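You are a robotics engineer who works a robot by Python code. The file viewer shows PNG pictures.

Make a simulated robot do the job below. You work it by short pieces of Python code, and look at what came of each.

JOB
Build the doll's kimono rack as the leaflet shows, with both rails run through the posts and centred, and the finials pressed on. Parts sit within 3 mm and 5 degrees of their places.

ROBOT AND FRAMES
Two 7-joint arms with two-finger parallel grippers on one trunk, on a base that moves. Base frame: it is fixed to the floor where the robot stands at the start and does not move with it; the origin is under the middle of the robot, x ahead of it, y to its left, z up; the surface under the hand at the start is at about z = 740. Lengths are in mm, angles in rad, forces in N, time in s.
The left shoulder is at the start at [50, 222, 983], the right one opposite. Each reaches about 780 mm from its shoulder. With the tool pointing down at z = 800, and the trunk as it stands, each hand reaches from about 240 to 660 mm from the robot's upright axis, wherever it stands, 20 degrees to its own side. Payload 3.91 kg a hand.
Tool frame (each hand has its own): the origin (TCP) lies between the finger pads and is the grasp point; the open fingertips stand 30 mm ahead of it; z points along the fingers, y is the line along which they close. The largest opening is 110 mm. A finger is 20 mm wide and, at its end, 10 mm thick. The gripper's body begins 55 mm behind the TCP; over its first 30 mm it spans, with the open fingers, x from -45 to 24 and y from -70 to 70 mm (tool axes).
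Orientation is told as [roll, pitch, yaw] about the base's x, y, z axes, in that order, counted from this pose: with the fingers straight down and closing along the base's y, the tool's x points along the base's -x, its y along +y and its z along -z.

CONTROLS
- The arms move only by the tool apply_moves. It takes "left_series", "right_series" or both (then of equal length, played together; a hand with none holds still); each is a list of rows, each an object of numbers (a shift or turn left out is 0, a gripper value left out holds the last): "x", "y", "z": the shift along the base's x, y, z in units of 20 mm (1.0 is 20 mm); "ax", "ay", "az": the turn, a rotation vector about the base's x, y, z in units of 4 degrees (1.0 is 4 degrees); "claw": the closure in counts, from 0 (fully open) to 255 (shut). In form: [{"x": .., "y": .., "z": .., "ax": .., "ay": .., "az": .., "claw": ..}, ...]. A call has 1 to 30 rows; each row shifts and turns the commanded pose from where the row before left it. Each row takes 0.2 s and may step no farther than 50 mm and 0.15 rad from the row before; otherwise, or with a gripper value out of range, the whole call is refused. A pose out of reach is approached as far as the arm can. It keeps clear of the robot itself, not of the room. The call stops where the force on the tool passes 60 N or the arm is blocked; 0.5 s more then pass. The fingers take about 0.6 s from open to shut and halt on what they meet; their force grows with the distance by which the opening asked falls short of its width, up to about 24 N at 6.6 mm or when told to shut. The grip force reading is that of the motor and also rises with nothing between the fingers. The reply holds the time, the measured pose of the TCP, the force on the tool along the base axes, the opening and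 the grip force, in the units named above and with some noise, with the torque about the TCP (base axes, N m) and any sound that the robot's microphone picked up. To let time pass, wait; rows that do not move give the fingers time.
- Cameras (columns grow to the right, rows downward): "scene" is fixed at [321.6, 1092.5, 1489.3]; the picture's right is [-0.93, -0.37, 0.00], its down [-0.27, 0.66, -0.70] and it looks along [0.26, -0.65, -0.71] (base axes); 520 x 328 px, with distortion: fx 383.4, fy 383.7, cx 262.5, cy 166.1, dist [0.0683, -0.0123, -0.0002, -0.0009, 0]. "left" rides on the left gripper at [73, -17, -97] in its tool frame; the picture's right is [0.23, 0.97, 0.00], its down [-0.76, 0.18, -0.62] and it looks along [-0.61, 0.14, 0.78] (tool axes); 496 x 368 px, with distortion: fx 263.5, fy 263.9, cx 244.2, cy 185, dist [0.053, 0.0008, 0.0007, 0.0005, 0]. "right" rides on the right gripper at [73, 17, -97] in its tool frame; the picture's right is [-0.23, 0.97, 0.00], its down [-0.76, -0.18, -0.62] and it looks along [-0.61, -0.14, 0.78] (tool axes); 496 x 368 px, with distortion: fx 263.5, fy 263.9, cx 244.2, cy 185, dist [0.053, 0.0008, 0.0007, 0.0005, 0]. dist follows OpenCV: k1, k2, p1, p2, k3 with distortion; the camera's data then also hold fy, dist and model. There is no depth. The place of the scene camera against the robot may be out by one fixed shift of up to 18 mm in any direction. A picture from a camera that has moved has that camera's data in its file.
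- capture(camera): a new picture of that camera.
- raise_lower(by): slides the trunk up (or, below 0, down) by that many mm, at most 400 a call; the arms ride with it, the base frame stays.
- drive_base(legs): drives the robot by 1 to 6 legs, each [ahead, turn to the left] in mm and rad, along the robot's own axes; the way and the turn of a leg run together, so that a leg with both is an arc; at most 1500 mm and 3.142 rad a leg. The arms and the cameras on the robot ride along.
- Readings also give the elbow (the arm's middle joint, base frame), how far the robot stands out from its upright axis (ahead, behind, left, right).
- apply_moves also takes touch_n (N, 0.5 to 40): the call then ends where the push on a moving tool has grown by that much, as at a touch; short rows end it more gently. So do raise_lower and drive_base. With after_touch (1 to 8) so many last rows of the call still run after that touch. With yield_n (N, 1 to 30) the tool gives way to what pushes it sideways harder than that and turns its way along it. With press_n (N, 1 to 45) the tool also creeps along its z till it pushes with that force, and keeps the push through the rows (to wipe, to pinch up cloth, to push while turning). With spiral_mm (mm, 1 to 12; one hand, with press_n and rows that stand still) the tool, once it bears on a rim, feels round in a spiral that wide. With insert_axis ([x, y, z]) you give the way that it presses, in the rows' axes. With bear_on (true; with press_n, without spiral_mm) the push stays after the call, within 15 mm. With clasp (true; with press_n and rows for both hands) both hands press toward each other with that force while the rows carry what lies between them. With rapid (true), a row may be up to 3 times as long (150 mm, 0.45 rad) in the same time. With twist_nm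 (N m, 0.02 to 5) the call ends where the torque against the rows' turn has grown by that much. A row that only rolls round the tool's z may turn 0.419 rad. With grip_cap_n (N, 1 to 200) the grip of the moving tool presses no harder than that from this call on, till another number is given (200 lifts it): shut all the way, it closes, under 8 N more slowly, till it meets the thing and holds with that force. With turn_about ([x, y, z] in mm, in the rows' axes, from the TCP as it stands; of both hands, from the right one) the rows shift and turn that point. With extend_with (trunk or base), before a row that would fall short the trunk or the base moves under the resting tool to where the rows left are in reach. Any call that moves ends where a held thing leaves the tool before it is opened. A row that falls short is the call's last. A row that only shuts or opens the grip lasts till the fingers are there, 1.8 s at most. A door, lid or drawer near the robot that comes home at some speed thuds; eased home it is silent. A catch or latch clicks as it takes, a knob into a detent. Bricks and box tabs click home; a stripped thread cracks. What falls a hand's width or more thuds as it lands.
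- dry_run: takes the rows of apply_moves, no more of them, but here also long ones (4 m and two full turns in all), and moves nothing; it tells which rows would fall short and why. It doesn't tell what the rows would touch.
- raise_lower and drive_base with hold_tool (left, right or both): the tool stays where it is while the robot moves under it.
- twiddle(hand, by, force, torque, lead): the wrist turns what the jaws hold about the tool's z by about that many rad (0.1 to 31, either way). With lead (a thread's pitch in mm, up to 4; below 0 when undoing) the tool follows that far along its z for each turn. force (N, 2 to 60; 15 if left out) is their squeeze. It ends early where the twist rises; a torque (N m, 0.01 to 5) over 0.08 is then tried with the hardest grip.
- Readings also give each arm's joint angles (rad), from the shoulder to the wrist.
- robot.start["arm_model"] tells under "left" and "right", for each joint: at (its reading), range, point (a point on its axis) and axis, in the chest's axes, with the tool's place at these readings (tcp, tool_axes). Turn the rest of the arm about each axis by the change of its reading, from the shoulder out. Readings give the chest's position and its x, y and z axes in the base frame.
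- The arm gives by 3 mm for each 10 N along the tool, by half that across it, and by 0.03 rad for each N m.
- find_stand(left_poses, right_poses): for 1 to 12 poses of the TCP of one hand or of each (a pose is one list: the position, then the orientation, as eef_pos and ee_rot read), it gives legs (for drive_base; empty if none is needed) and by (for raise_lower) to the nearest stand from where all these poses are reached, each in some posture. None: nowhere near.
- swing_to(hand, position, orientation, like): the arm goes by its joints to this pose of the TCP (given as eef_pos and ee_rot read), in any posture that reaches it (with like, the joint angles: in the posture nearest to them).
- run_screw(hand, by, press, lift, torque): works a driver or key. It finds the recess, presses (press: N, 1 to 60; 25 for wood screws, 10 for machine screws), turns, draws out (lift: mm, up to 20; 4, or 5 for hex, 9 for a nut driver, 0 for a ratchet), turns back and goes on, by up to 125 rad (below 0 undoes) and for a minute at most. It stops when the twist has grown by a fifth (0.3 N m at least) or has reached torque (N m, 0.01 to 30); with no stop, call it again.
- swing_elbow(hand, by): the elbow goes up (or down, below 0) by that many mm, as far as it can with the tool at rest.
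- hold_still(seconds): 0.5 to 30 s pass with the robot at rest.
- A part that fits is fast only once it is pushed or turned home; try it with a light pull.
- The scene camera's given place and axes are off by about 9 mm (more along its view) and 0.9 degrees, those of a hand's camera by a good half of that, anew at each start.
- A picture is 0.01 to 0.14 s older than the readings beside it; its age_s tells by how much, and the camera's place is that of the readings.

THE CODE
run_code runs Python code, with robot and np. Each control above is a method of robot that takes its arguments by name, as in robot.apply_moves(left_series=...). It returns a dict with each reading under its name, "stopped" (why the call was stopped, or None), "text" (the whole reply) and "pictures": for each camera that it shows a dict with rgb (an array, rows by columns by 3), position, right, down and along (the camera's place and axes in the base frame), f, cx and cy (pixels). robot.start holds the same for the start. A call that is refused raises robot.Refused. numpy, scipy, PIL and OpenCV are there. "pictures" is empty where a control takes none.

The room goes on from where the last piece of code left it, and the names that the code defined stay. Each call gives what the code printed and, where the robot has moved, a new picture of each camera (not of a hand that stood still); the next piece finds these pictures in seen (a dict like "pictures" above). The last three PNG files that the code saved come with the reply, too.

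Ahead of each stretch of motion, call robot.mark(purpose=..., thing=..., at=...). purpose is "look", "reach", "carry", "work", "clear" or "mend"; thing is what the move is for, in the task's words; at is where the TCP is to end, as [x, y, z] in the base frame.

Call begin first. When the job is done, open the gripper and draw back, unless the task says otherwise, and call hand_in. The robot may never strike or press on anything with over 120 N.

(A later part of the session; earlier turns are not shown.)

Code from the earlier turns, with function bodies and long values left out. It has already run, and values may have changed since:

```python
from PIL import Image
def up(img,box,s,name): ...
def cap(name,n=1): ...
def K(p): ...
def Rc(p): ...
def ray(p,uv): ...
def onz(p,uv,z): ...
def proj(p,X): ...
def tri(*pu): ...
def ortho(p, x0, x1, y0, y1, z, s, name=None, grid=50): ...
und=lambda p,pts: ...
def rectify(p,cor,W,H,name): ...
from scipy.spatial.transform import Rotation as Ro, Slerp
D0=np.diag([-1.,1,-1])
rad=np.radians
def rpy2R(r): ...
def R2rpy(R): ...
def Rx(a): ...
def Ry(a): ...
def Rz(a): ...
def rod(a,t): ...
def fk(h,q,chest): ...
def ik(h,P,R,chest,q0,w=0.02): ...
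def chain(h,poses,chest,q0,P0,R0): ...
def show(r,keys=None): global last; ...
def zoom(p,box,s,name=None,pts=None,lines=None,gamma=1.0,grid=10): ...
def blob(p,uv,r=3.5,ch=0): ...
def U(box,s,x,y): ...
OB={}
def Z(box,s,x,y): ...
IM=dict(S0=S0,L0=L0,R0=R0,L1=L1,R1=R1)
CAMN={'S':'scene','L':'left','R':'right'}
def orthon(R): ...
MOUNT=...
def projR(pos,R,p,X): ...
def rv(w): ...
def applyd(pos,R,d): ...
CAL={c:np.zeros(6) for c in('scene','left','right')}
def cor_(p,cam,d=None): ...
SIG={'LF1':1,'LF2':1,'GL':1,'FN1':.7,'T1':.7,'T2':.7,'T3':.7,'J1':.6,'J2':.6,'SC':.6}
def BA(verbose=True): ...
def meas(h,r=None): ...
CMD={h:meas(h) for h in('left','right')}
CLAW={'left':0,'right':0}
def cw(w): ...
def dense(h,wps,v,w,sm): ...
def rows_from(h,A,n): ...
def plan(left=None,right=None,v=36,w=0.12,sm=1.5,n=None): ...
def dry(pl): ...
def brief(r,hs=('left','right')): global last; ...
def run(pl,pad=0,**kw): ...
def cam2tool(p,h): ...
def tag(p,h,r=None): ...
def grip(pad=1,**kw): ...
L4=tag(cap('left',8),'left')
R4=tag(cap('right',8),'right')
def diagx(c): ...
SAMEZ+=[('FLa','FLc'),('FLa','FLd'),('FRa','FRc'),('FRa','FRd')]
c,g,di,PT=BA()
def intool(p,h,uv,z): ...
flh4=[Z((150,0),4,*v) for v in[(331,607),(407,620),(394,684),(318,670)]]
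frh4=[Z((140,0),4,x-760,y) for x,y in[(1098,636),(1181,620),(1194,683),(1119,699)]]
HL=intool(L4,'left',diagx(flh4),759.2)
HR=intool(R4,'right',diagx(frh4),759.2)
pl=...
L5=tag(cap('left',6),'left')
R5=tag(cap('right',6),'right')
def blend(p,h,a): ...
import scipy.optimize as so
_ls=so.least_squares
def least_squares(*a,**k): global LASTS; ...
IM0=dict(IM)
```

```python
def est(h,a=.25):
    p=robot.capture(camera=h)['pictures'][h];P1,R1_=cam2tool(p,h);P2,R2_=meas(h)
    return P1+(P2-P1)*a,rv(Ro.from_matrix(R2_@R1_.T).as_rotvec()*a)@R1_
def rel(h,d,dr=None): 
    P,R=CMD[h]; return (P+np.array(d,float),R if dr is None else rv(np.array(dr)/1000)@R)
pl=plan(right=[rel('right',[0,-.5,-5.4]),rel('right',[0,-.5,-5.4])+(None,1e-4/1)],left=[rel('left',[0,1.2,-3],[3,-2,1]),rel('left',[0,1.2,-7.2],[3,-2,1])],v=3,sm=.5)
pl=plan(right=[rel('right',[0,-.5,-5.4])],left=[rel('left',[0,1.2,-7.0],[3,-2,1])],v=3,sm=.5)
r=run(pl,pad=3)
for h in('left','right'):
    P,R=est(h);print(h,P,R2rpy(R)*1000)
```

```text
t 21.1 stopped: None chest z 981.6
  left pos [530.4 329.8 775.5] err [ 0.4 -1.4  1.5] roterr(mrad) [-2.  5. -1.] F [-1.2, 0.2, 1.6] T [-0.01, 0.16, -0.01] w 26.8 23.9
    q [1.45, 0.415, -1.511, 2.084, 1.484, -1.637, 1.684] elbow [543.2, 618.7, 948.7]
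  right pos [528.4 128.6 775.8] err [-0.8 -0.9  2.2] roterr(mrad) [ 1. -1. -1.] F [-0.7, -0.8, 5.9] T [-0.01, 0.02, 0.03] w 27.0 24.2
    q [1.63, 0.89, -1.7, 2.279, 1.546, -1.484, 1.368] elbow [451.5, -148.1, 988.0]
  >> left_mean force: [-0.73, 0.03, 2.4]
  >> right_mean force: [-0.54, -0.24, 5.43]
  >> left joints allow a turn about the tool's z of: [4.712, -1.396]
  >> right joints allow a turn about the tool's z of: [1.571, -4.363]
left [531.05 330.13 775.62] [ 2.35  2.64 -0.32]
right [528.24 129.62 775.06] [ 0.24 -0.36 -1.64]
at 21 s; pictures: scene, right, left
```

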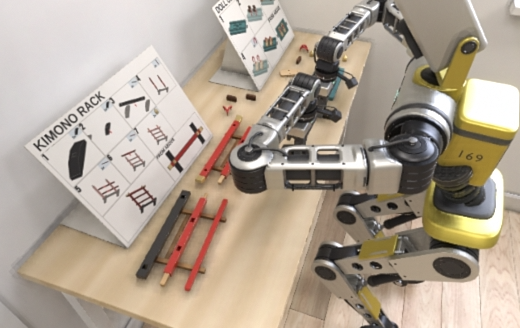

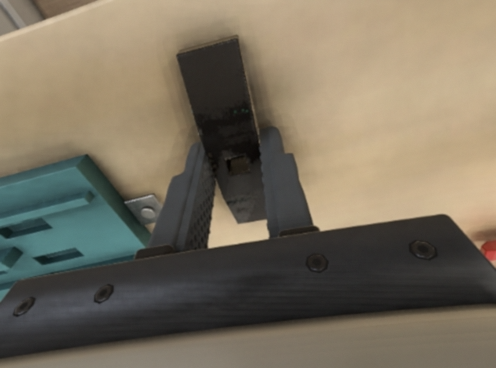

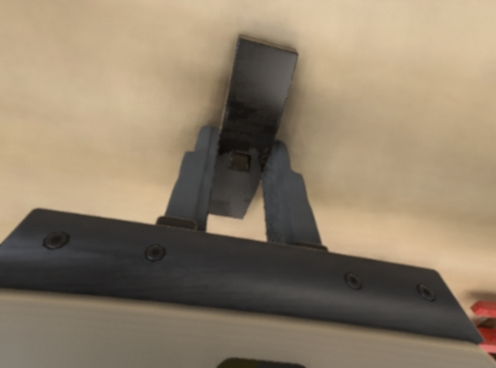

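```python
HOLE_B=np.array([529.1,129.95,759.2]);HOLE_A=np.array([530.95,330.06,759.2])
A_=Rz(-90)@D0;B_=Rz(90)@D0
uR=PT['PR1']-PT['PR2'];uR[2]=0;uR/=np.linalg.norm(uR);yawR=np.degrees(np.arctan2(-uR[0],uR[1]))
uS=PT['ST1']-PT['ST2'];uS[2]=0;uS/=np.linalg.norm(uS);yawS=np.degrees(np.arctan2(-uS[0],uS[1]))
RgR=Rz(yawR)@Rx(35)@A_; gp=PT['PR1']+uR*33.5; gp[2]=757.3; TR=gp-15*RgR[:,2]
cS=(PT['ST1']+PT['ST2'])/2; RgS=Rz(yawS)@A_
print(yawR,yawS,TR,cS)
CL0=dict(CLAW);CLAW.update(left=cw(42),right=cw(42))
pl=plan(left=[([530,331,830],None),([cS[0],cS[1],860],RgS,cw(44))],right=[([529,129.5,835],None),(TR-75*RgR[:,2],RgR,cw(36))])
ok=dry(pl);CLAW.update(CL0)
if ok:
    robot.mark(purpose='clear',thing='the two feet',at=[530,331,830])
    r=grip(left=cw(42),right=cw(42),pad=0)
    L6=tag(cap('left',6),'left');R6=tag(cap('right',6),'right')
    robot.mark(purpose='reach',thing='stretcher and first post',at=[float(x) for x in TR])
    r=run(pl,pad=1)
    L7=tag(cap('left',10),'left');R7=tag(cap('right',10),'right');S7=cap('scene',8)
    zoom(L7,(120,0,380,260),5,'a.png',gamma=.7);zoom(R7,(110,0,370,260),5,'b.png')
```

```text
3.790498743270012 8.319609402220248 [684.   473.26 769.59] [727.43 711.28 758.52]
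19 rows: every row is in reach
t 22.1 stopped: None chest z 981.5
  left pos [529.3 330.5 773.7] err [-0.7 -0.7 -0.3] roterr(mrad) [ 2. -4.  0.] F [-0.1, -0.2, 0.7] T [0.0, 0.01, 0.01] w 42.1 0.0
    q [1.45, 0.414, -1.515, 2.089, 1.475, -1.637, 1.691] elbow [542.0, 616.5, 950.1]
  right pos [528.2 128.6 775.8] err [-1.  -0.9  2.2] roterr(mrad) [ 1. -1. -1.] F [0.3, 0.7, 0.7] T [0.03, 0.03, -0.01] w 42.1 0.0
    q [1.63, 0.892, -1.698, 2.281, 1.546, -1.485, 1.368] elbow [449.6, -150.0, 988.4]
  >> left_mean force: [-0.19, 0.11, 1.11]
  >> right_mean force: [0.16, 0.34, 0.06]
  >> left joints allow a turn about the tool's z of: [4.712, -1.396]
  >> right joints allow a turn about the tool's z of: [1.571, -4.363]
t 26.4 stopped: None chest z 991.2
  left pos [728.5 712.3 862.2] err [1.07 1.02 2.2 ] roterr(mrad) [-0.  0.  2.] F [-0.1, 0.9, 0.7] T [-0.03, 0.0, -0.01] w 43.8 0.0
    q [1.534, 0.984, -1.293, 1.203, 1.461, -1.792, -1.201] elbow [448.1, 752.5, 991.0]
  right pos [686.7 429.1 831.2] err [-0.14 -1.24  0.18] roterr(mrad) [-0.  5. -2.] F [0.9, 1.0, -0.4] T [-0.01, -0.03, -0.02] w 36.7 0.1
    q [1.536, 0.068, -1.532, 1.213, 1.859, -1.07, 2.545] elbow [552.0, 70.4, 982.0]
  >> left joints allow a turn about the tool's z of: [1.745, -4.189]
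  >> right joints allow a turn about the tool's z of: [0.524, -5.585]
at 26 s; pictures: scene, right, left, a.png, b.png
```

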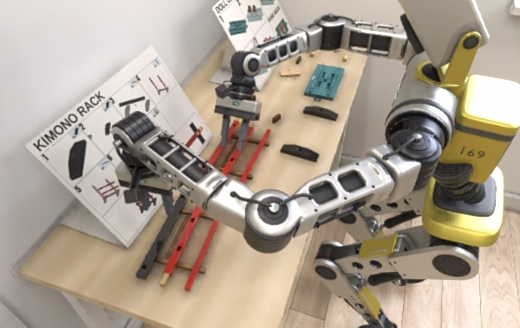

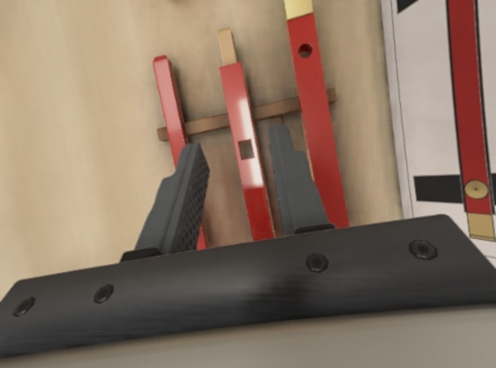

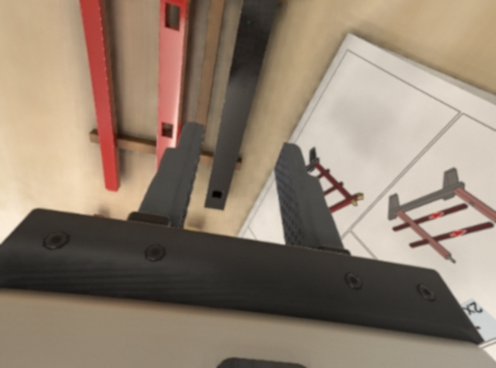

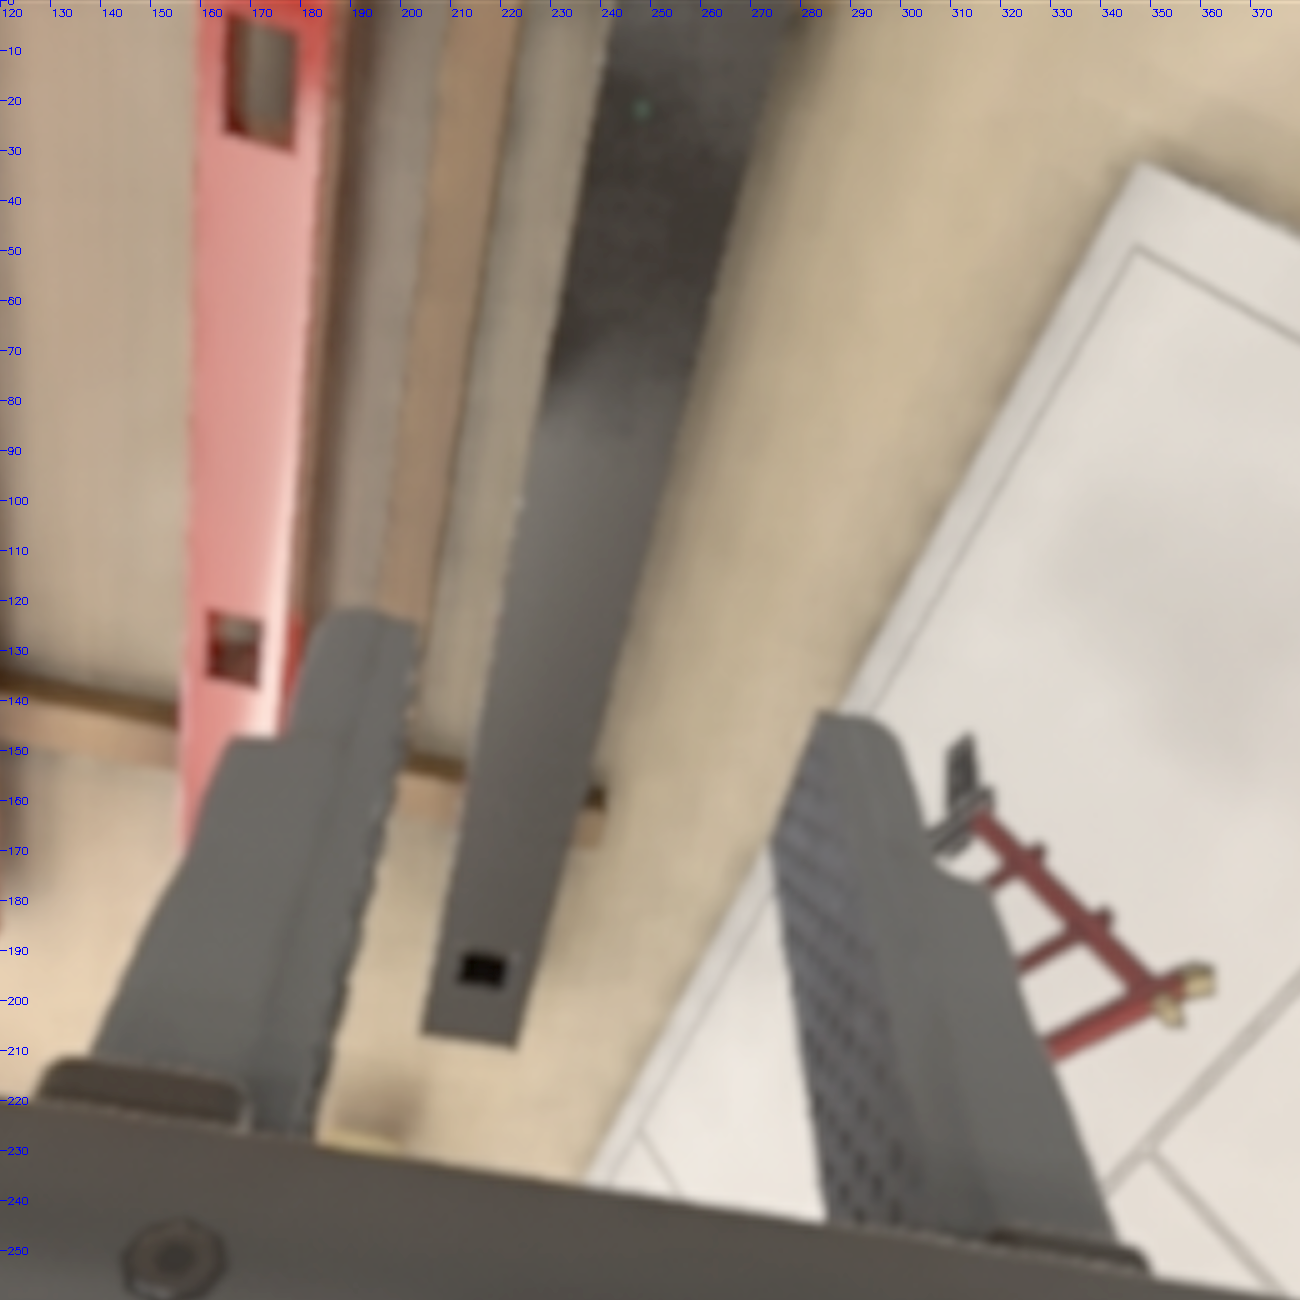

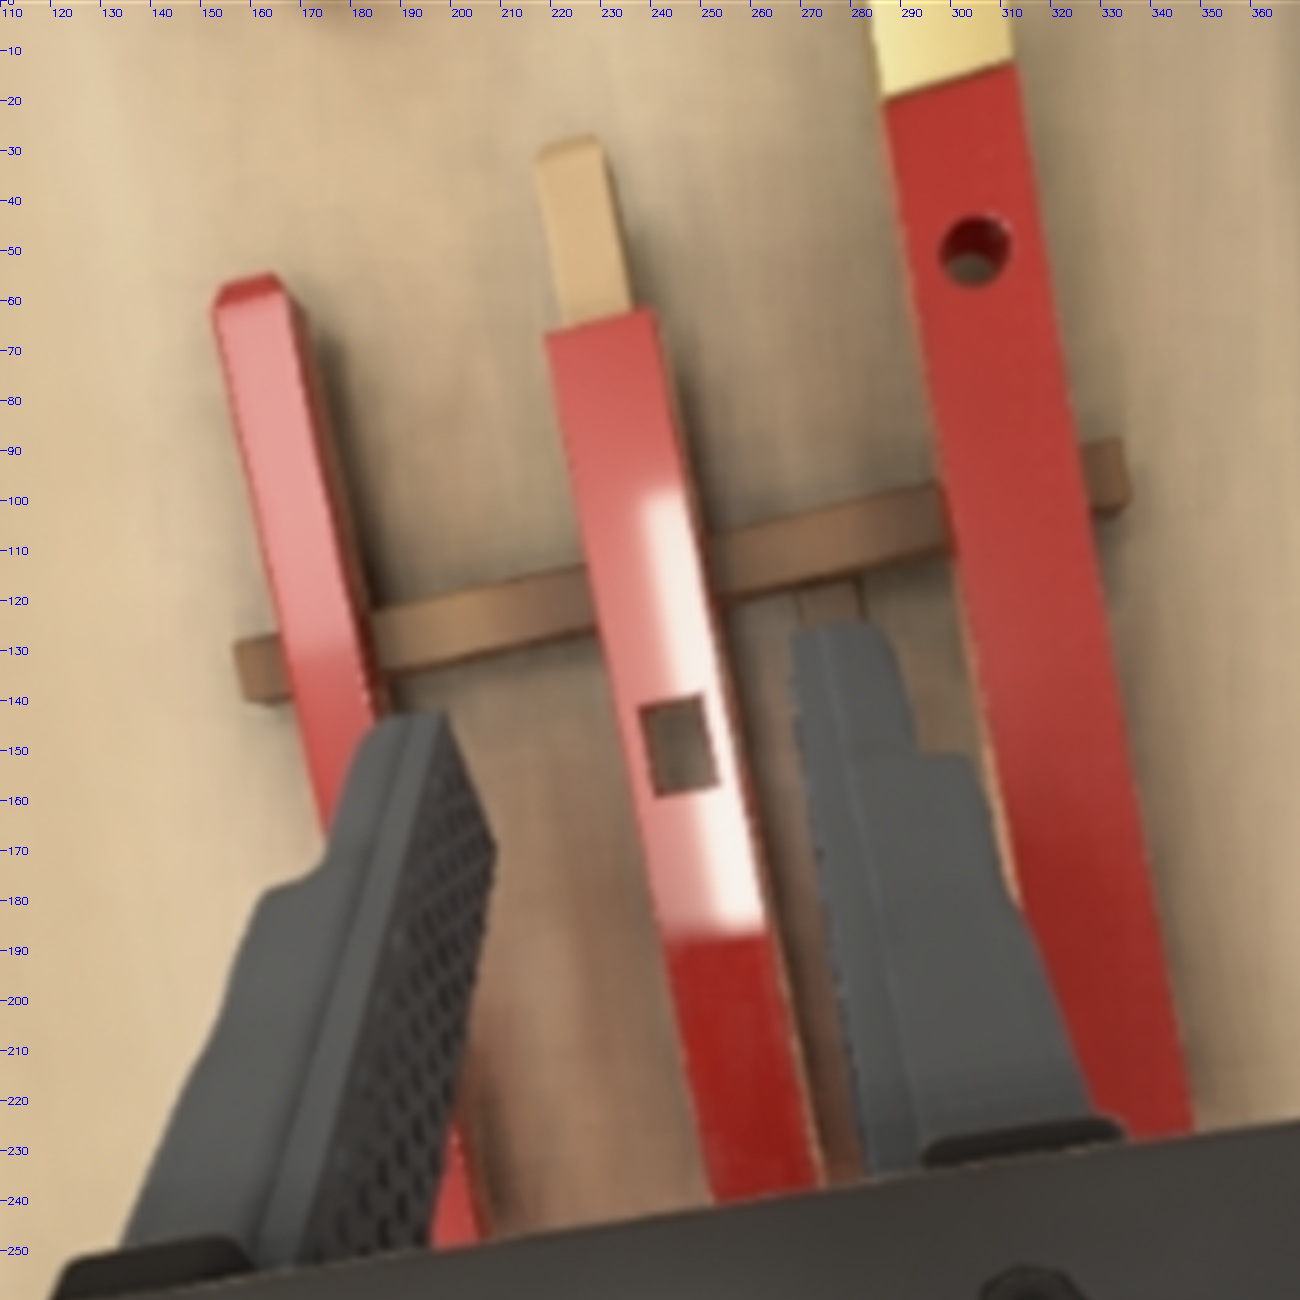

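```python
IM.update(L7=L7,R7=R7,R6=R6); 
zl=lambda pts:[Z((120,0),5,*v) for v in pts]; zr=lambda pts:[Z((110,0),5,*v) for v in pts]
pl1=zl([(227,12),(298,26),(295,153),(223,133)]);pl2=zl([(208,608),(263,620),(259,690),(205,675)]);st2=zl([(463,950),(508,955),(503,991),(458,985)])
pr1=zr([(638,706),(702,692),(721,785),(655,799)])
OB['L7']=dict(PL1=diagx(pl1),PL2=diagx(pl2),ST2=diagx(st2),LF1=zl([(1141,158)])[0])
OB['R7']=dict(PR1=diagx(pr1),TB1=zr([(975,252)])[0],PSa=zr([(544,335)])[0],PSb=zr([(655,308)])[0],TGb=zr([(1016,60)])[0])
OB['R1'].update(PSb=U((170,0),4.5,1090,101),TGb=U((170,0),4.5,1152,300))
OB['L1'].update(PSb=U((0,0),4.5,300,516))
OB['L2']['PSb']=Z((0,110),4,74,376)
SIG.update(PSa=.5,PSb=.6,TGb=.5); SAMEZ+=[('PSb','PR1'),('TGb','TB1')]
for k in IM:
    if k[0]!='S' and 'raw' not in IM[k]: q=blend(IM[k],CAMN[k[0]],.25);q['raw']=IM[k];IM[k]=q
c,g,di,PT=BA(); CAL.update(c)
for k in di: print(k,di[k])
def CC(k):
    p=IM[k]; 
    if k in di: p=cor_(p,None,di[k])
    return cor_(p,CAMN[k[0]])
def sides(q,c,z): X=np.array([onz(q,u,z) for u in c]); return np.linalg.norm(X-np.roll(X,1,0),axis=1)
print('PL1',sides(CC('L7'),pl1,PT['PL1'][2]),'PL2',sides(CC('L7'),pl2,PT['PL1'][2]),'PR1',sides(CC('R7'),pr1,PT['PL1'][2]),'ST2',sides(CC('L7'),st2,PT['ST2'][2]))
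print([np.linalg.norm(PT[a]-PT[b]) for a,b in(('PL1','PL2'),('PR1','PR2'),('ST1','ST2'),('TB1','TB2'))])
a=ortho(CC('R7'),610,770,380,550,PT['PR1'][2],5,grid=10);b=ortho(CC('R7'),610,770,380,550,749.5,5,grid=10)
Image.fromarray(np.hstack([a,b])).save('a.png')
ortho(CC('L7'),590,770,560,790,PT['ST2'][2],5,'b.png',grid=10)
```

```text
S0 TB1(0.0,-0.0) TB2(0.1,0.0) PR1(-0.0,0.1) PR2(-0.3,-0.1) PL1(-0.3,0.3) PL2(0.0,-0.1) ST1(0.3,-0.2) ST2(-0.1,-0.1) FR(0.1,-0.1) FL(0.1,0.2) LF1(-0.1,0.4) LF2(0.6,0.0) GL(0.2,-0.5) J1(-0.0,-0.3) J2(-0.2,0.2) SC(0.0,0.0) FN1(0.2,0.2) TO(-0.0,-0.0) T1(0.0,0.0) T2(-0.0,0.3) T3(-0.2,0.2)
R1 TB1(0.0,-0.1) TB2(0.0,0.0) PR1(0.1,-0.1) PR2(-0.0,-0.0) LF2(0.2,0.2) GL(0.2,0.1) T1(-0.1,-0.1) T2(-0.1,0.1) T3(-0.1,-0.0) PSb(0.2,0.8) TGb(-0.3,0.2)
L1 TB1(0.1,0.1) PR1(0.2,-0.1) PL1(-0.3,-0.1) PL2(-0.0,-0.1) ST1(0.2,0.3) ST2(-0.2,-0.2) LF1(0.0,0.4) FLa(-0.5,0.2) FLb(-0.4,0.3) PSb(0.2,-0.2)
L0 FR(0.4,-0.1) PR2(-0.1,-0.0) PR1(-0.2,-0.1) PL2(-0.0,0.0) PL1(0.1,-0.0) FRa(0.0,0.1) FRb(-0.5,0.2) FLa(0.2,-0.1)
R0 GL(-0.1,-0.4) J1(0.1,-0.0) J2(-0.1,-0.1) SC(0.0,0.0) FN1(0.0,0.1) TO(-0.0,-0.0)
L2 FL(-0.0,-0.1) FLa(0.4,-0.0) FLb(0.2,-0.1) FLc(-0.0,-0.1) FLd(-0.0,0.3) PSb(-0.6,0.6)
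R2 FR(-0.1,0.0) PR2(0.0,-0.1) T1(0.1,0.1) FRa(0.0,0.1) FRb(-0.0,-0.1) FRc(-0.3,0.0) FRd(0.1,0.4)
L3 FL(-0.0,0.1) FLa(-0.1,-0.0) FLb(0.1,-0.1) FLc(0.0,0.1) FLd(0.0,-0.2)
R3 FR(-0.0,-0.0) FRa(-0.0,-0.2) FRb(0.2,0.1) FRc(0.2,-0.0) FRd(-0.1,-0.3)
L7 PL1(-0.0,0.0) PL2(0.1,-0.1) ST2(0.1,-0.2) LF1(-0.1,0.1)
R7 PR1(0.1,0.1) TB1(0.0,0.1) PSb(-0.7,-0.1) TGb(-0.2,-0.2)
left 109.8 -1 0 [ 0.06 -0.19]; left 109.8 -1 1 [-0.13  0.11]; left 109.8 1 0 [0.26 0.13]; left 109.8 1 1 [-0.09 -0.15]; right 110 -1 0 [ 0.3  -0.33]; right 110 -1 1 [-0.16  0.06]; right 110 1 0 [-0.01  0.16]; right 110 1 1 [ 0.21 -0.14]; left 64.4 -1 0 [ 0.04 -0.06]; left 64.4 1 0 [ 0.09 -0.11]; left 64.4 1 1 [-0.26  0.38]; right 63.9 -1 0 [-0.18 -0.06]; right 63.9 1 0 [-0.3   0.08]; left 44.2 1 0 [0.13 0.02]; left 44.2 1 1 [-0.42 -0.47]; left 44.2 -1 0 [0.24 0.33]; right 44.4 -1 0 [-0.06  0.19]; right 44.4 1 0 [ 0.36 -0.11]; 
scene [  1.92   8.94 -16.02   1.33 -13.03 -17.11] sd [4.15 4.15 2.78 3.74 4.06 3.52]
left [ 1.32 -0.4  -7.   -9.02  4.12 -4.63] sd [0.27 0.58 0.79 1.77 1.48 1.24]
right [ 3.83 -1.27 -2.32 -4.62  2.78  3.3 ] sd [0.46 0.68 0.76 2.78 2.56 1.41]
finger [ 9.14 30.02 -9.81 29.65  0.94] [0.44 0.66 0.46 0.66 0.16]
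FL [501.63 682.08 759.17] [0.59 0.37 1.14]
FLa [557.99 678.1  747.08] [0.67 0.41 1.1 ]
FLb [553.28 704.8  747.08] [0.68 0.46 1.11]
FLc [450.37 659.03 747.07] [0.53 0.39 1.12]
FLd [445.45 686.08 747.08] [0.55 0.44 1.12]
FN1 [ 543.68 -215.88  754.83] [2.73 4.99 5.65]
FR [532.3  367.07 759.18] [0.6  0.34 1.13]
FRa [587.04 382.51 747.08] [0.87 0.47 1.11]
FRb [573.45 406.16 747.06] [0.82 0.53 1.12]
FRc [491.9  328.34 747.08] [0.54 0.44 1.13]
FRd [478.25 352.11 747.08] [0.52 0.41 1.13]
GL [759.35  92.14 745.32] [1.75 1.73 2.15]
J1 [614.43  49.88 754.42] [1.76 1.26 2.49]
J2 [ 626.17 -138.45  754.43] [2.   2.14 2.49]
LF1 [783.48 780.11 745.32] [1.21 0.77 2.15]
LF2 [793.21 360.01 745.31] [1.87 1.46 2.15]
PL1 [667.75 746.61 765.2 ] [0.47 0.47 0.82]
PL2 [679.71 667.3  765.22] [0.45 0.46 0.84]
PR1 [686.18 448.55 765.17] [0.41 0.42 0.81]
PR2 [691.54 368.52 765.18] [0.52 0.4  0.83]
PSb [689.88 508.63 765.05] [0.54 0.5  0.83]
SC [562.81  59.52 746.01] [1.56 1.17 2.74]
ST1 [711.54 811.21 761.22] [0.91 0.71 1.21]
ST2 [740.61 612.29 761.26] [0.59 0.73 1.2 ]
T1 [648.93 211.43 747.65] [1.01 1.04 1.72]
T2 [769.16 141.03 747.65] [1.56 1.67 1.72]
T3 [825.87 171.93 747.65] [1.83 1.64 1.73]
TB1 [734.25 508.77 762.  ] [0.45 0.49 0.9 ]
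TB2 [747.81 308.86 762.  ] [0.68 0.62 0.92]
TGb [741.63 531.72 762.  ] [0.53 0.62 0.93]
TO [611.71 -44.39 756.53] [1.49 1.29 2.21]
R1 [ 0.22  0.12 -0.03 -0.16  0.24  0.31]
L1 [-0.39  0.24  0.2  -0.69 -0.27 -0.15]
L0 [ 0.2  -0.11 -0.02  0.22  0.49  0.19]
R0 [-0.02 -0.06  0.    0.15 -0.05 -0.04]
L2 [ 0.01 -0.04 -0.3  -0.06 -0.32 -0.24]
R2 [-0.24  0.38  0.31 -0.38 -0.16 -0.19]
L3 [-0.03  0.3  -0.06 -0.17 -0.02 -0.01]
R3 [ 0.11 -0.56 -0.18  0.34  0.1   0.02]
L7 [ 0.18 -0.47  0.09  0.54  0.28  0.01]
R7 [-0.37  0.29 -0.02 -0.23 -0.3  -0.23]
PL1 [12.81  8.51 13.52  9.11] PL2 [12.39  8.71 13.11  8.93] PR1 [13.48  9.42 13.44  9.74] ST2 [9.56 9.08 9.87 9.31]
[np.float64(80.20546051661756), np.float64(80.20754868583566), np.float64(201.0266984563186), np.float64(200.36705943173618)]
at 26 s; pictures: a.png, b.png
```

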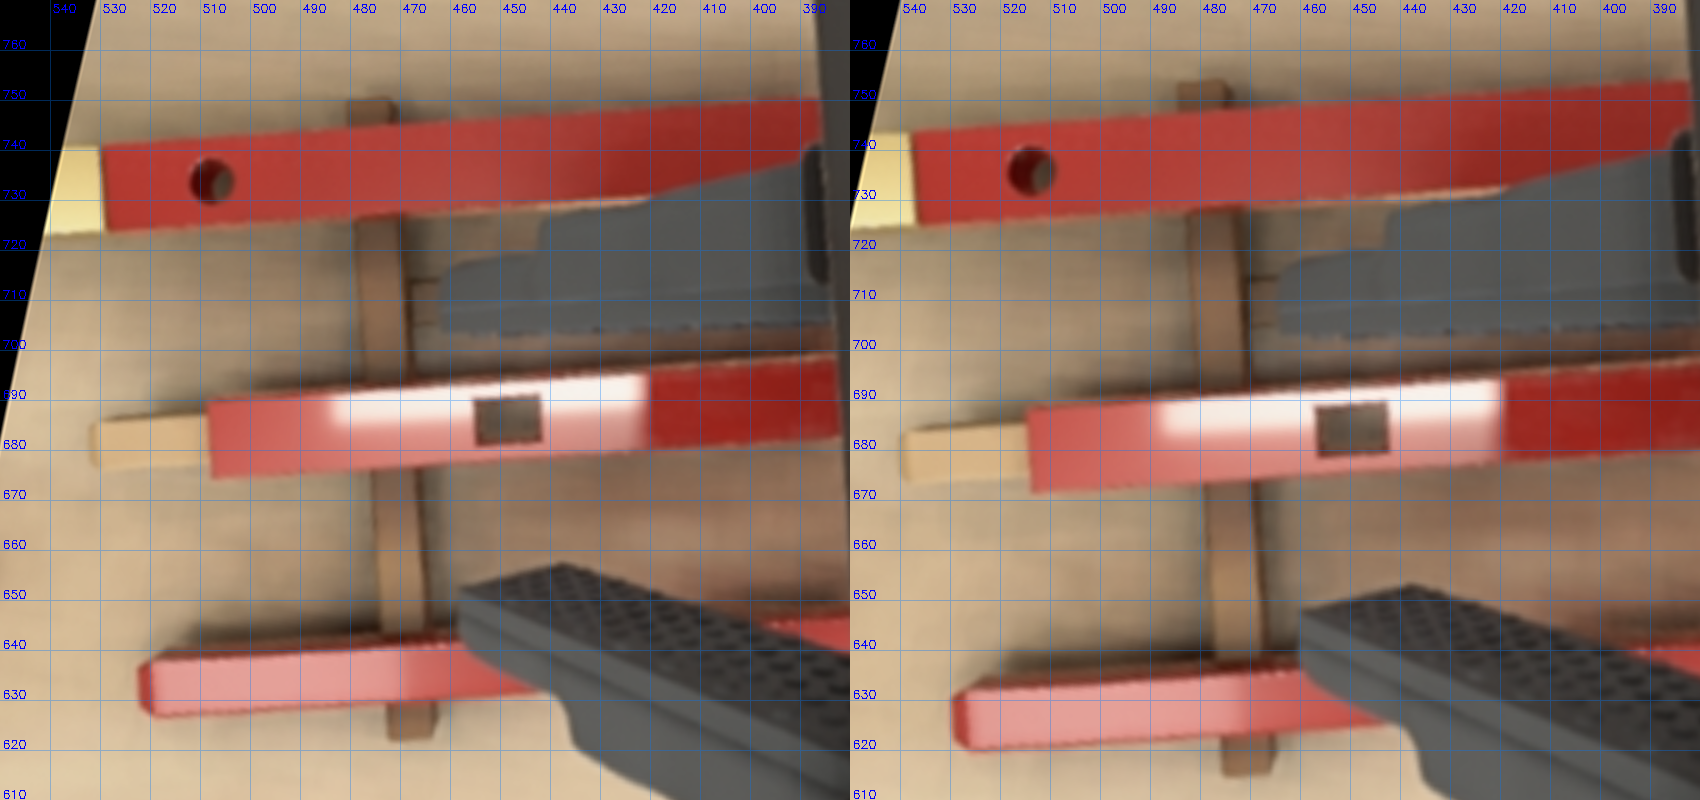

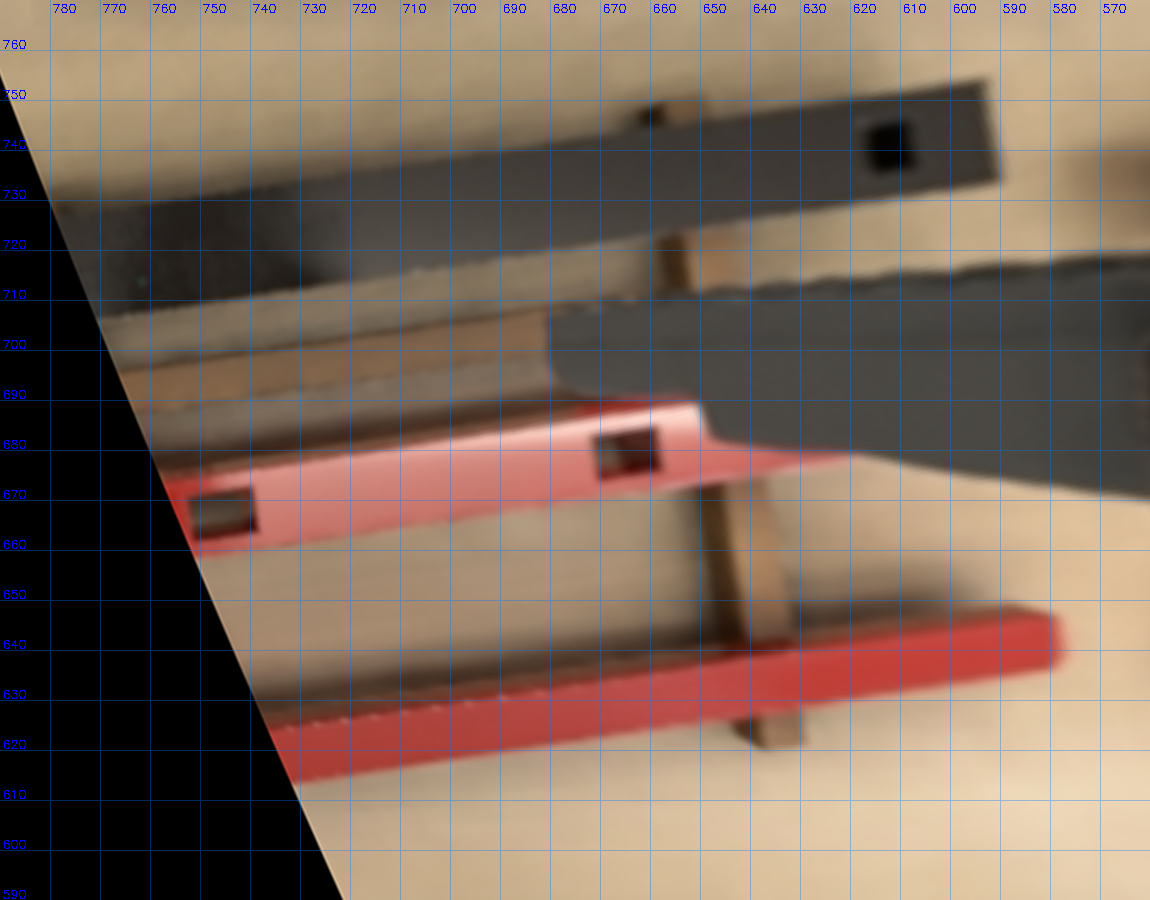

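```python
uR=PT['PR1']-PT['PR2'];uR[2]=0;uR/=np.linalg.norm(uR);yawR=np.degrees(np.arctan2(-uR[0],uR[1]))
RgR=Rz(yawR)@Rx(35)@A_; TR=PT['PR1']+uR*(60-31); TR[2]=775.5
uS=np.array([-np.sin(rad(8.3)),np.cos(rad(8.3)),0]); cS=PT['ST2']+100.2*uS; RgS=Rz(8.3)@A_; TS=np.array([cS[0],cS[1],779])
eL=est('left')[0]-CMD['left'][0]; eR=est('right')[0]-CMD['right'][0]; print(eL,eR,TR,TS)
robot.mark(purpose='reach',thing='stretcher and first post',at=[float(x) for x in TR])
pl=plan(left=[(TS-.5*eL,RgS,cw(34))],right=[(TR-.5*eR-20*RgR[:,2],RgR,cw(30)),(TR-.5*eR,RgR,None,12)],v=20)
r=run(pl,pad=2)
for h,T in(('left',TS),('right',TR)):
    P,R=est(h);print(h,P-T,Ro.from_matrix(R@CMD[h][1].T).as_rotvec()*1000)
L8=tag(cap('left',10),'left');R8=tag(cap('right',10),'right')
zoom(L8,(120,0,380,260),5,'a.png',gamma=.7);zoom(R8,(110,0,370,260),5,'b.png')
```

```text
[1.13 0.17 2.22] [ 0.77 -0.97 -0.09] [684.24 477.49 775.5 ] [726.14 711.45 779.  ]
t 28.6 stopped: None chest z 991.2
  left pos [726.1 709.5 779.3] err [ 0.52 -1.86  1.41] roterr(mrad) [-0.  0.  2.] F [-0.4, -0.8, -0.4] T [-0.03, -0.04, 0.0] w 34.8 0.1
    q [1.36, 1.004, -1.306, 1.237, 1.435, -1.613, -1.189] elbow [442.8, 755.5, 959.0]
  right pos [683.8 477.2 776.8] err [-0.06 -0.77  1.25] roterr(mrad) [4. 1. 2.] F [-0.2, 0.5, -0.1] T [-0.01, 0.04, 0.04] w 30.4 0.1
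    q [1.431, -0.098, -1.569, 1.03, 1.796, -0.995, 2.499] elbow [544.0, 117.1, 950.0]
  >> left_mean force: [-0.18, -0.04, -0.17]
  >> right_mean force: [-0.13, 0.04, -0.1]
  >> left joints allow a turn about the tool's z of: [1.745, -4.189]
  >> right joints allow a turn about the tool's z of: [0.524, -5.411]
left [ 0.33 -0.72  0.22] [-0.44 -1.38  2.36]
right [0.78 0.55 0.43] [ 3.08 -0.48  1.4 ]
at 29 s; pictures: scene, right, left, a.png, b.png
```

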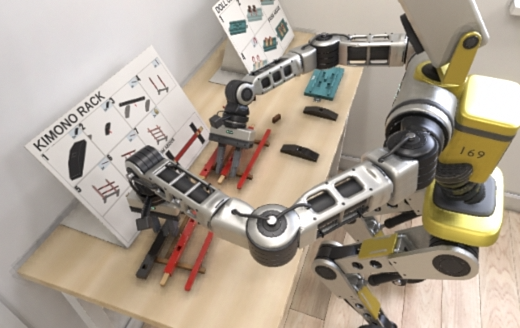

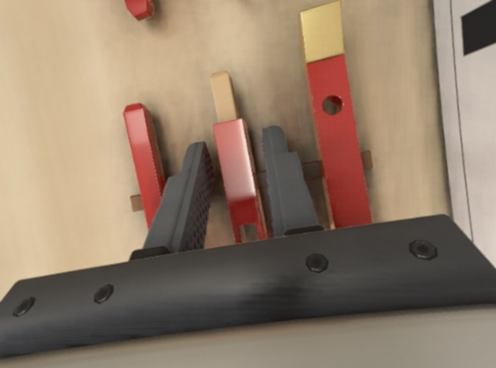

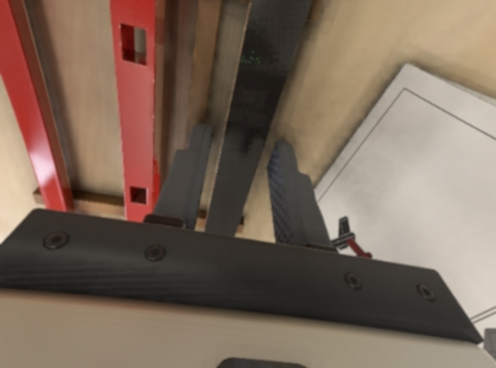

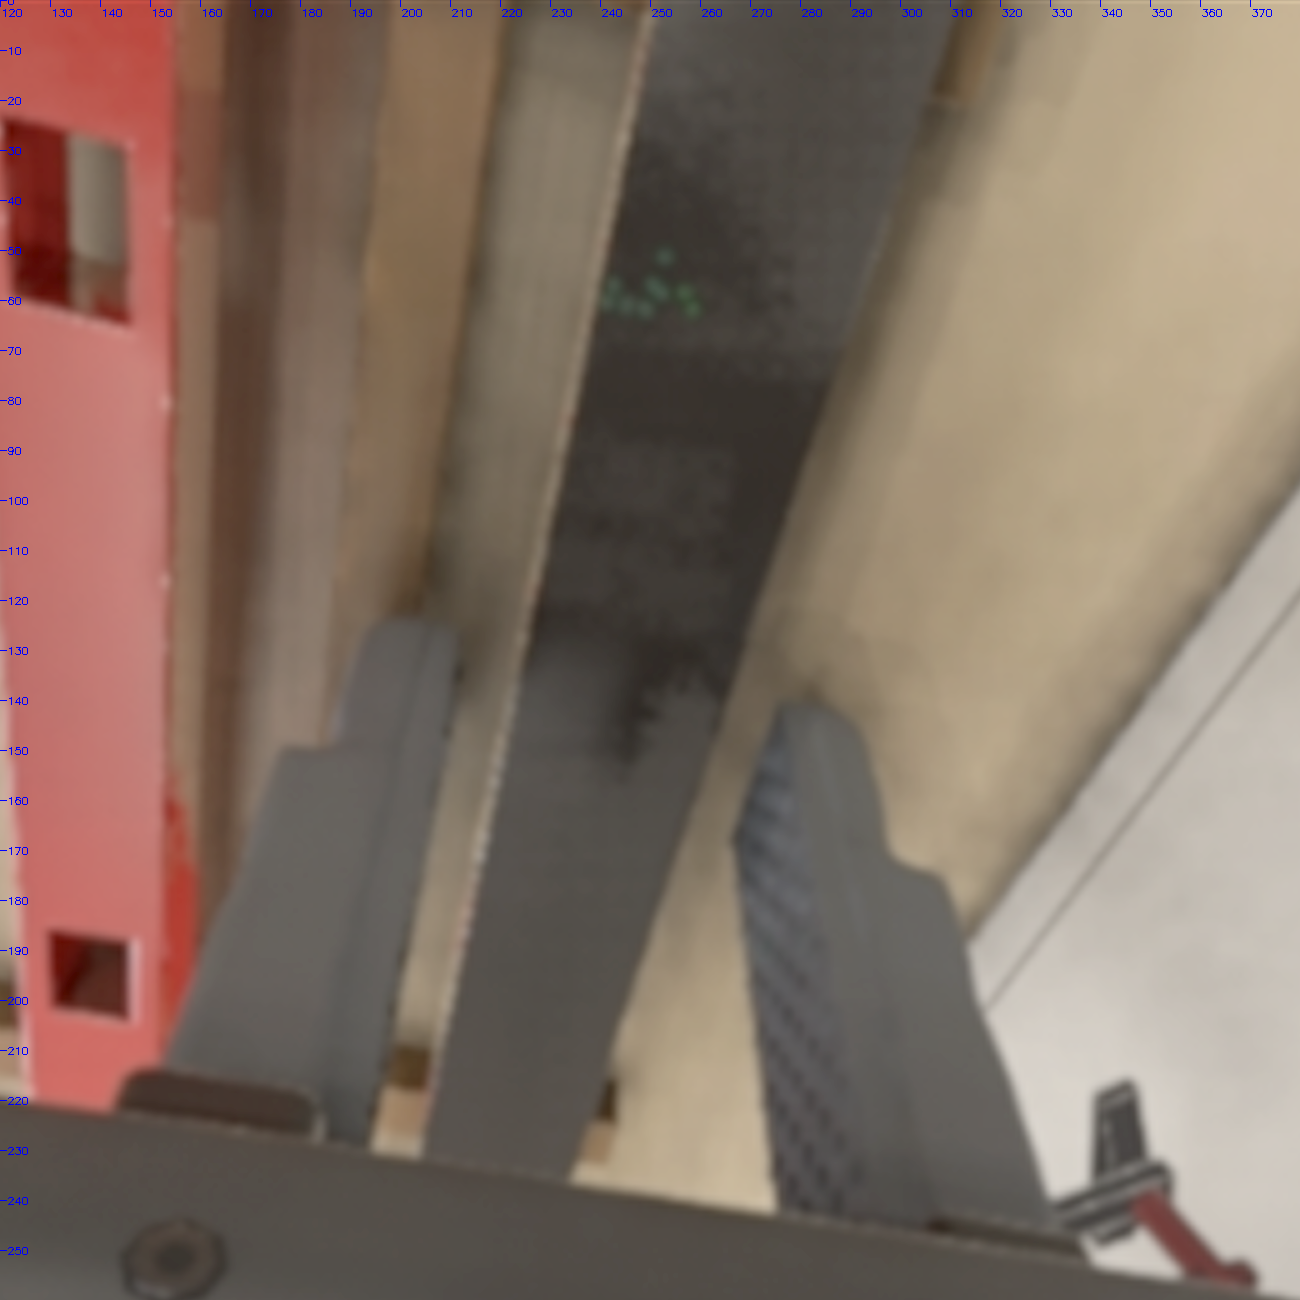

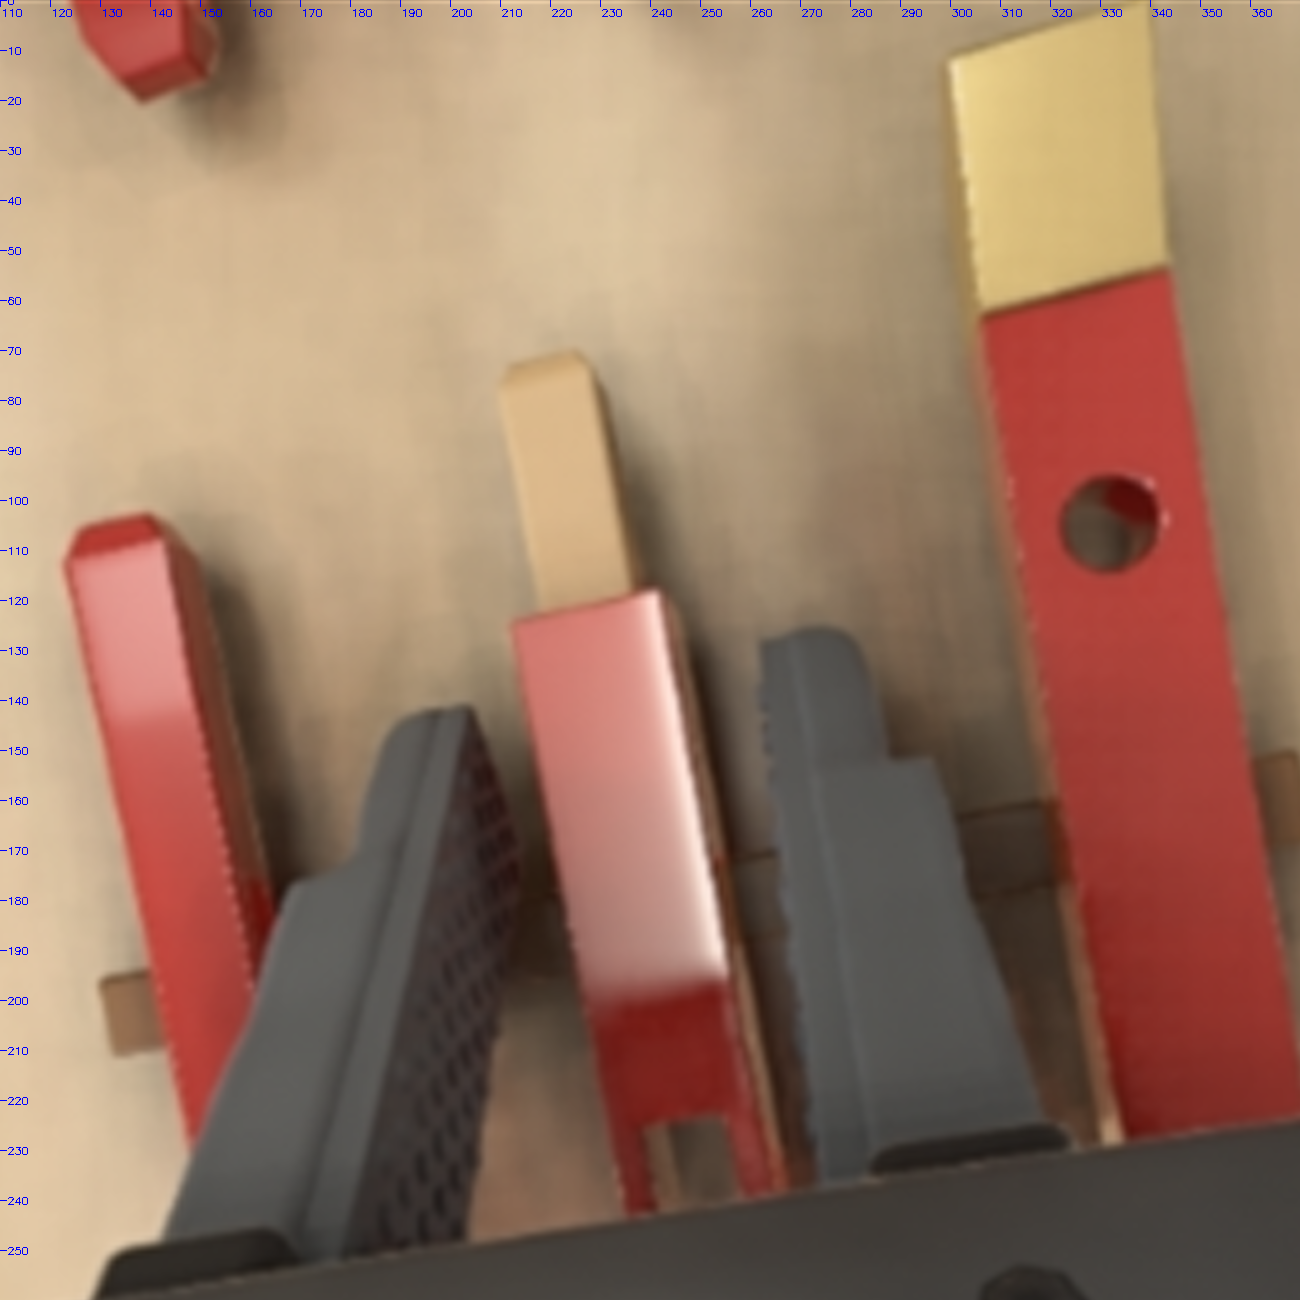

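```python
r=grip(left=255,right=255)
L9=tag(cap('left',10),'left');R9=tag(cap('right',10),'right')
def addim(k,p):
    q=blend(p,CAMN[k[0]],.25);q['raw']=p;IM[k]=q
addim('L8',L8);addim('R8',R8)
pl1b=zl([(3,116),(132,143),(131,328),(12,295)]);pl2b=zl([(48,930),(131,940),(131,1022),(51,1007)])
OB['L8']=dict(PL1=diagx(pl1b),PL2=diagx(pl2b),LF1=(406.3,62.8))
OB['R8']=dict(TB1=zr([(1109,524)])[0],PSa=zr([(512,623)])[0],PSb=zr([(662,588)])[0],TGb=zr([(1171,265)])[0])
SAMEZ+=[('PSa','PR1')]
c,g,di,PT=BA(False); CAL.update(c);print(c,g)
for k in('PL1','PL2','PR1','PR2','PSa','PSb','ST1','ST2','TB1','TB2','FL'):print(k,PT[k])
print(di['L8'],di['R8'],sides(CC('L8'),pl1b,PT['PL1'][2]),sides(CC('L8'),pl2b,PT['PL1'][2]))
a=zoom(L9,(170,0,340,260),4,gamma=.7);b=zoom(R9,(160,0,330,260),4)
Image.fromarray(np.hstack([a,b])).save('a.png')
a=zoom(L6,(150,0,340,250),4,gamma=.6);b=zoom(R6,(140,0,330,250),4,gamma=.6)
Image.fromarray(np.hstack([a,b])).save('b.png')
```

```text
t 29.4 stopped: None chest z 991.2
  left pos [726.1 709.6 779.3] err [ 0.52 -1.76  1.41] roterr(mrad) [-0.  0.  2.] F [-0.4, -0.6, 0.6] T [-0.02, 0.0, -0.01] w 20.8 24.4
    q [1.36, 1.004, -1.306, 1.237, 1.435, -1.613, -1.189] elbow [442.8, 755.5, 959.0]
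  right pos [683.8 477.1 776.7] err [-0.06 -0.87  1.15] roterr(mrad) [3. 0. 2.] F [-0.6, 0.0, -0.2] T [0.0, 0.0, 0.03] w 15.2 24.0
    q [1.431, -0.098, -1.569, 1.03, 1.796, -0.995, 2.499] elbow [544.0, 117.1, 950.0]
  >> left_mean force: [0.0, -0.03, 0.11]
  >> right_mean force: [-0.37, -0.02, 0.14]
  >> left joints allow a turn about the tool's z of: [1.745, -4.189]
  >> right joints allow a turn about the tool's z of: [0.524, -5.411]
{'scene': array([  1.91,   9.19, -15.59,   1.54, -13.17, -17.25]), 'left': array([ 1.27, -0.24, -6.85, -8.75,  4.33, -4.95]), 'right': array([ 3.76, -1.09, -2.23, -4.37,  3.32,  3.5 ])} [ 9.01 29.95 -9.93 29.59  0.91]
PL1 [667.67 746.63 765.24]
PL2 [679.61 667.36 765.28]
PR1 [686.35 448.66 765.18]
PR2 [691.69 368.62 765.19]
PSa [674.63 507.66 765.18]
PSb [690.24 508.82 765.05]
ST1 [711.42 811.25 761.36]
ST2 [740.52 612.49 761.4 ]
TB1 [734.4  508.92 761.98]
TB2 [747.98 308.95 761.98]
FL [501.77 682.11 759.19]
[ 0.22  0.06  0.17 -0.04  0.19 -0.04] [-0.33  0.33  0.07 -0.22 -0.21 -0.05] [12.5   9.19 13.32  9.17] [12.1   9.01 13.1   9.11]
at 29 s; pictures: scene, right, left, a.png, b.png
```

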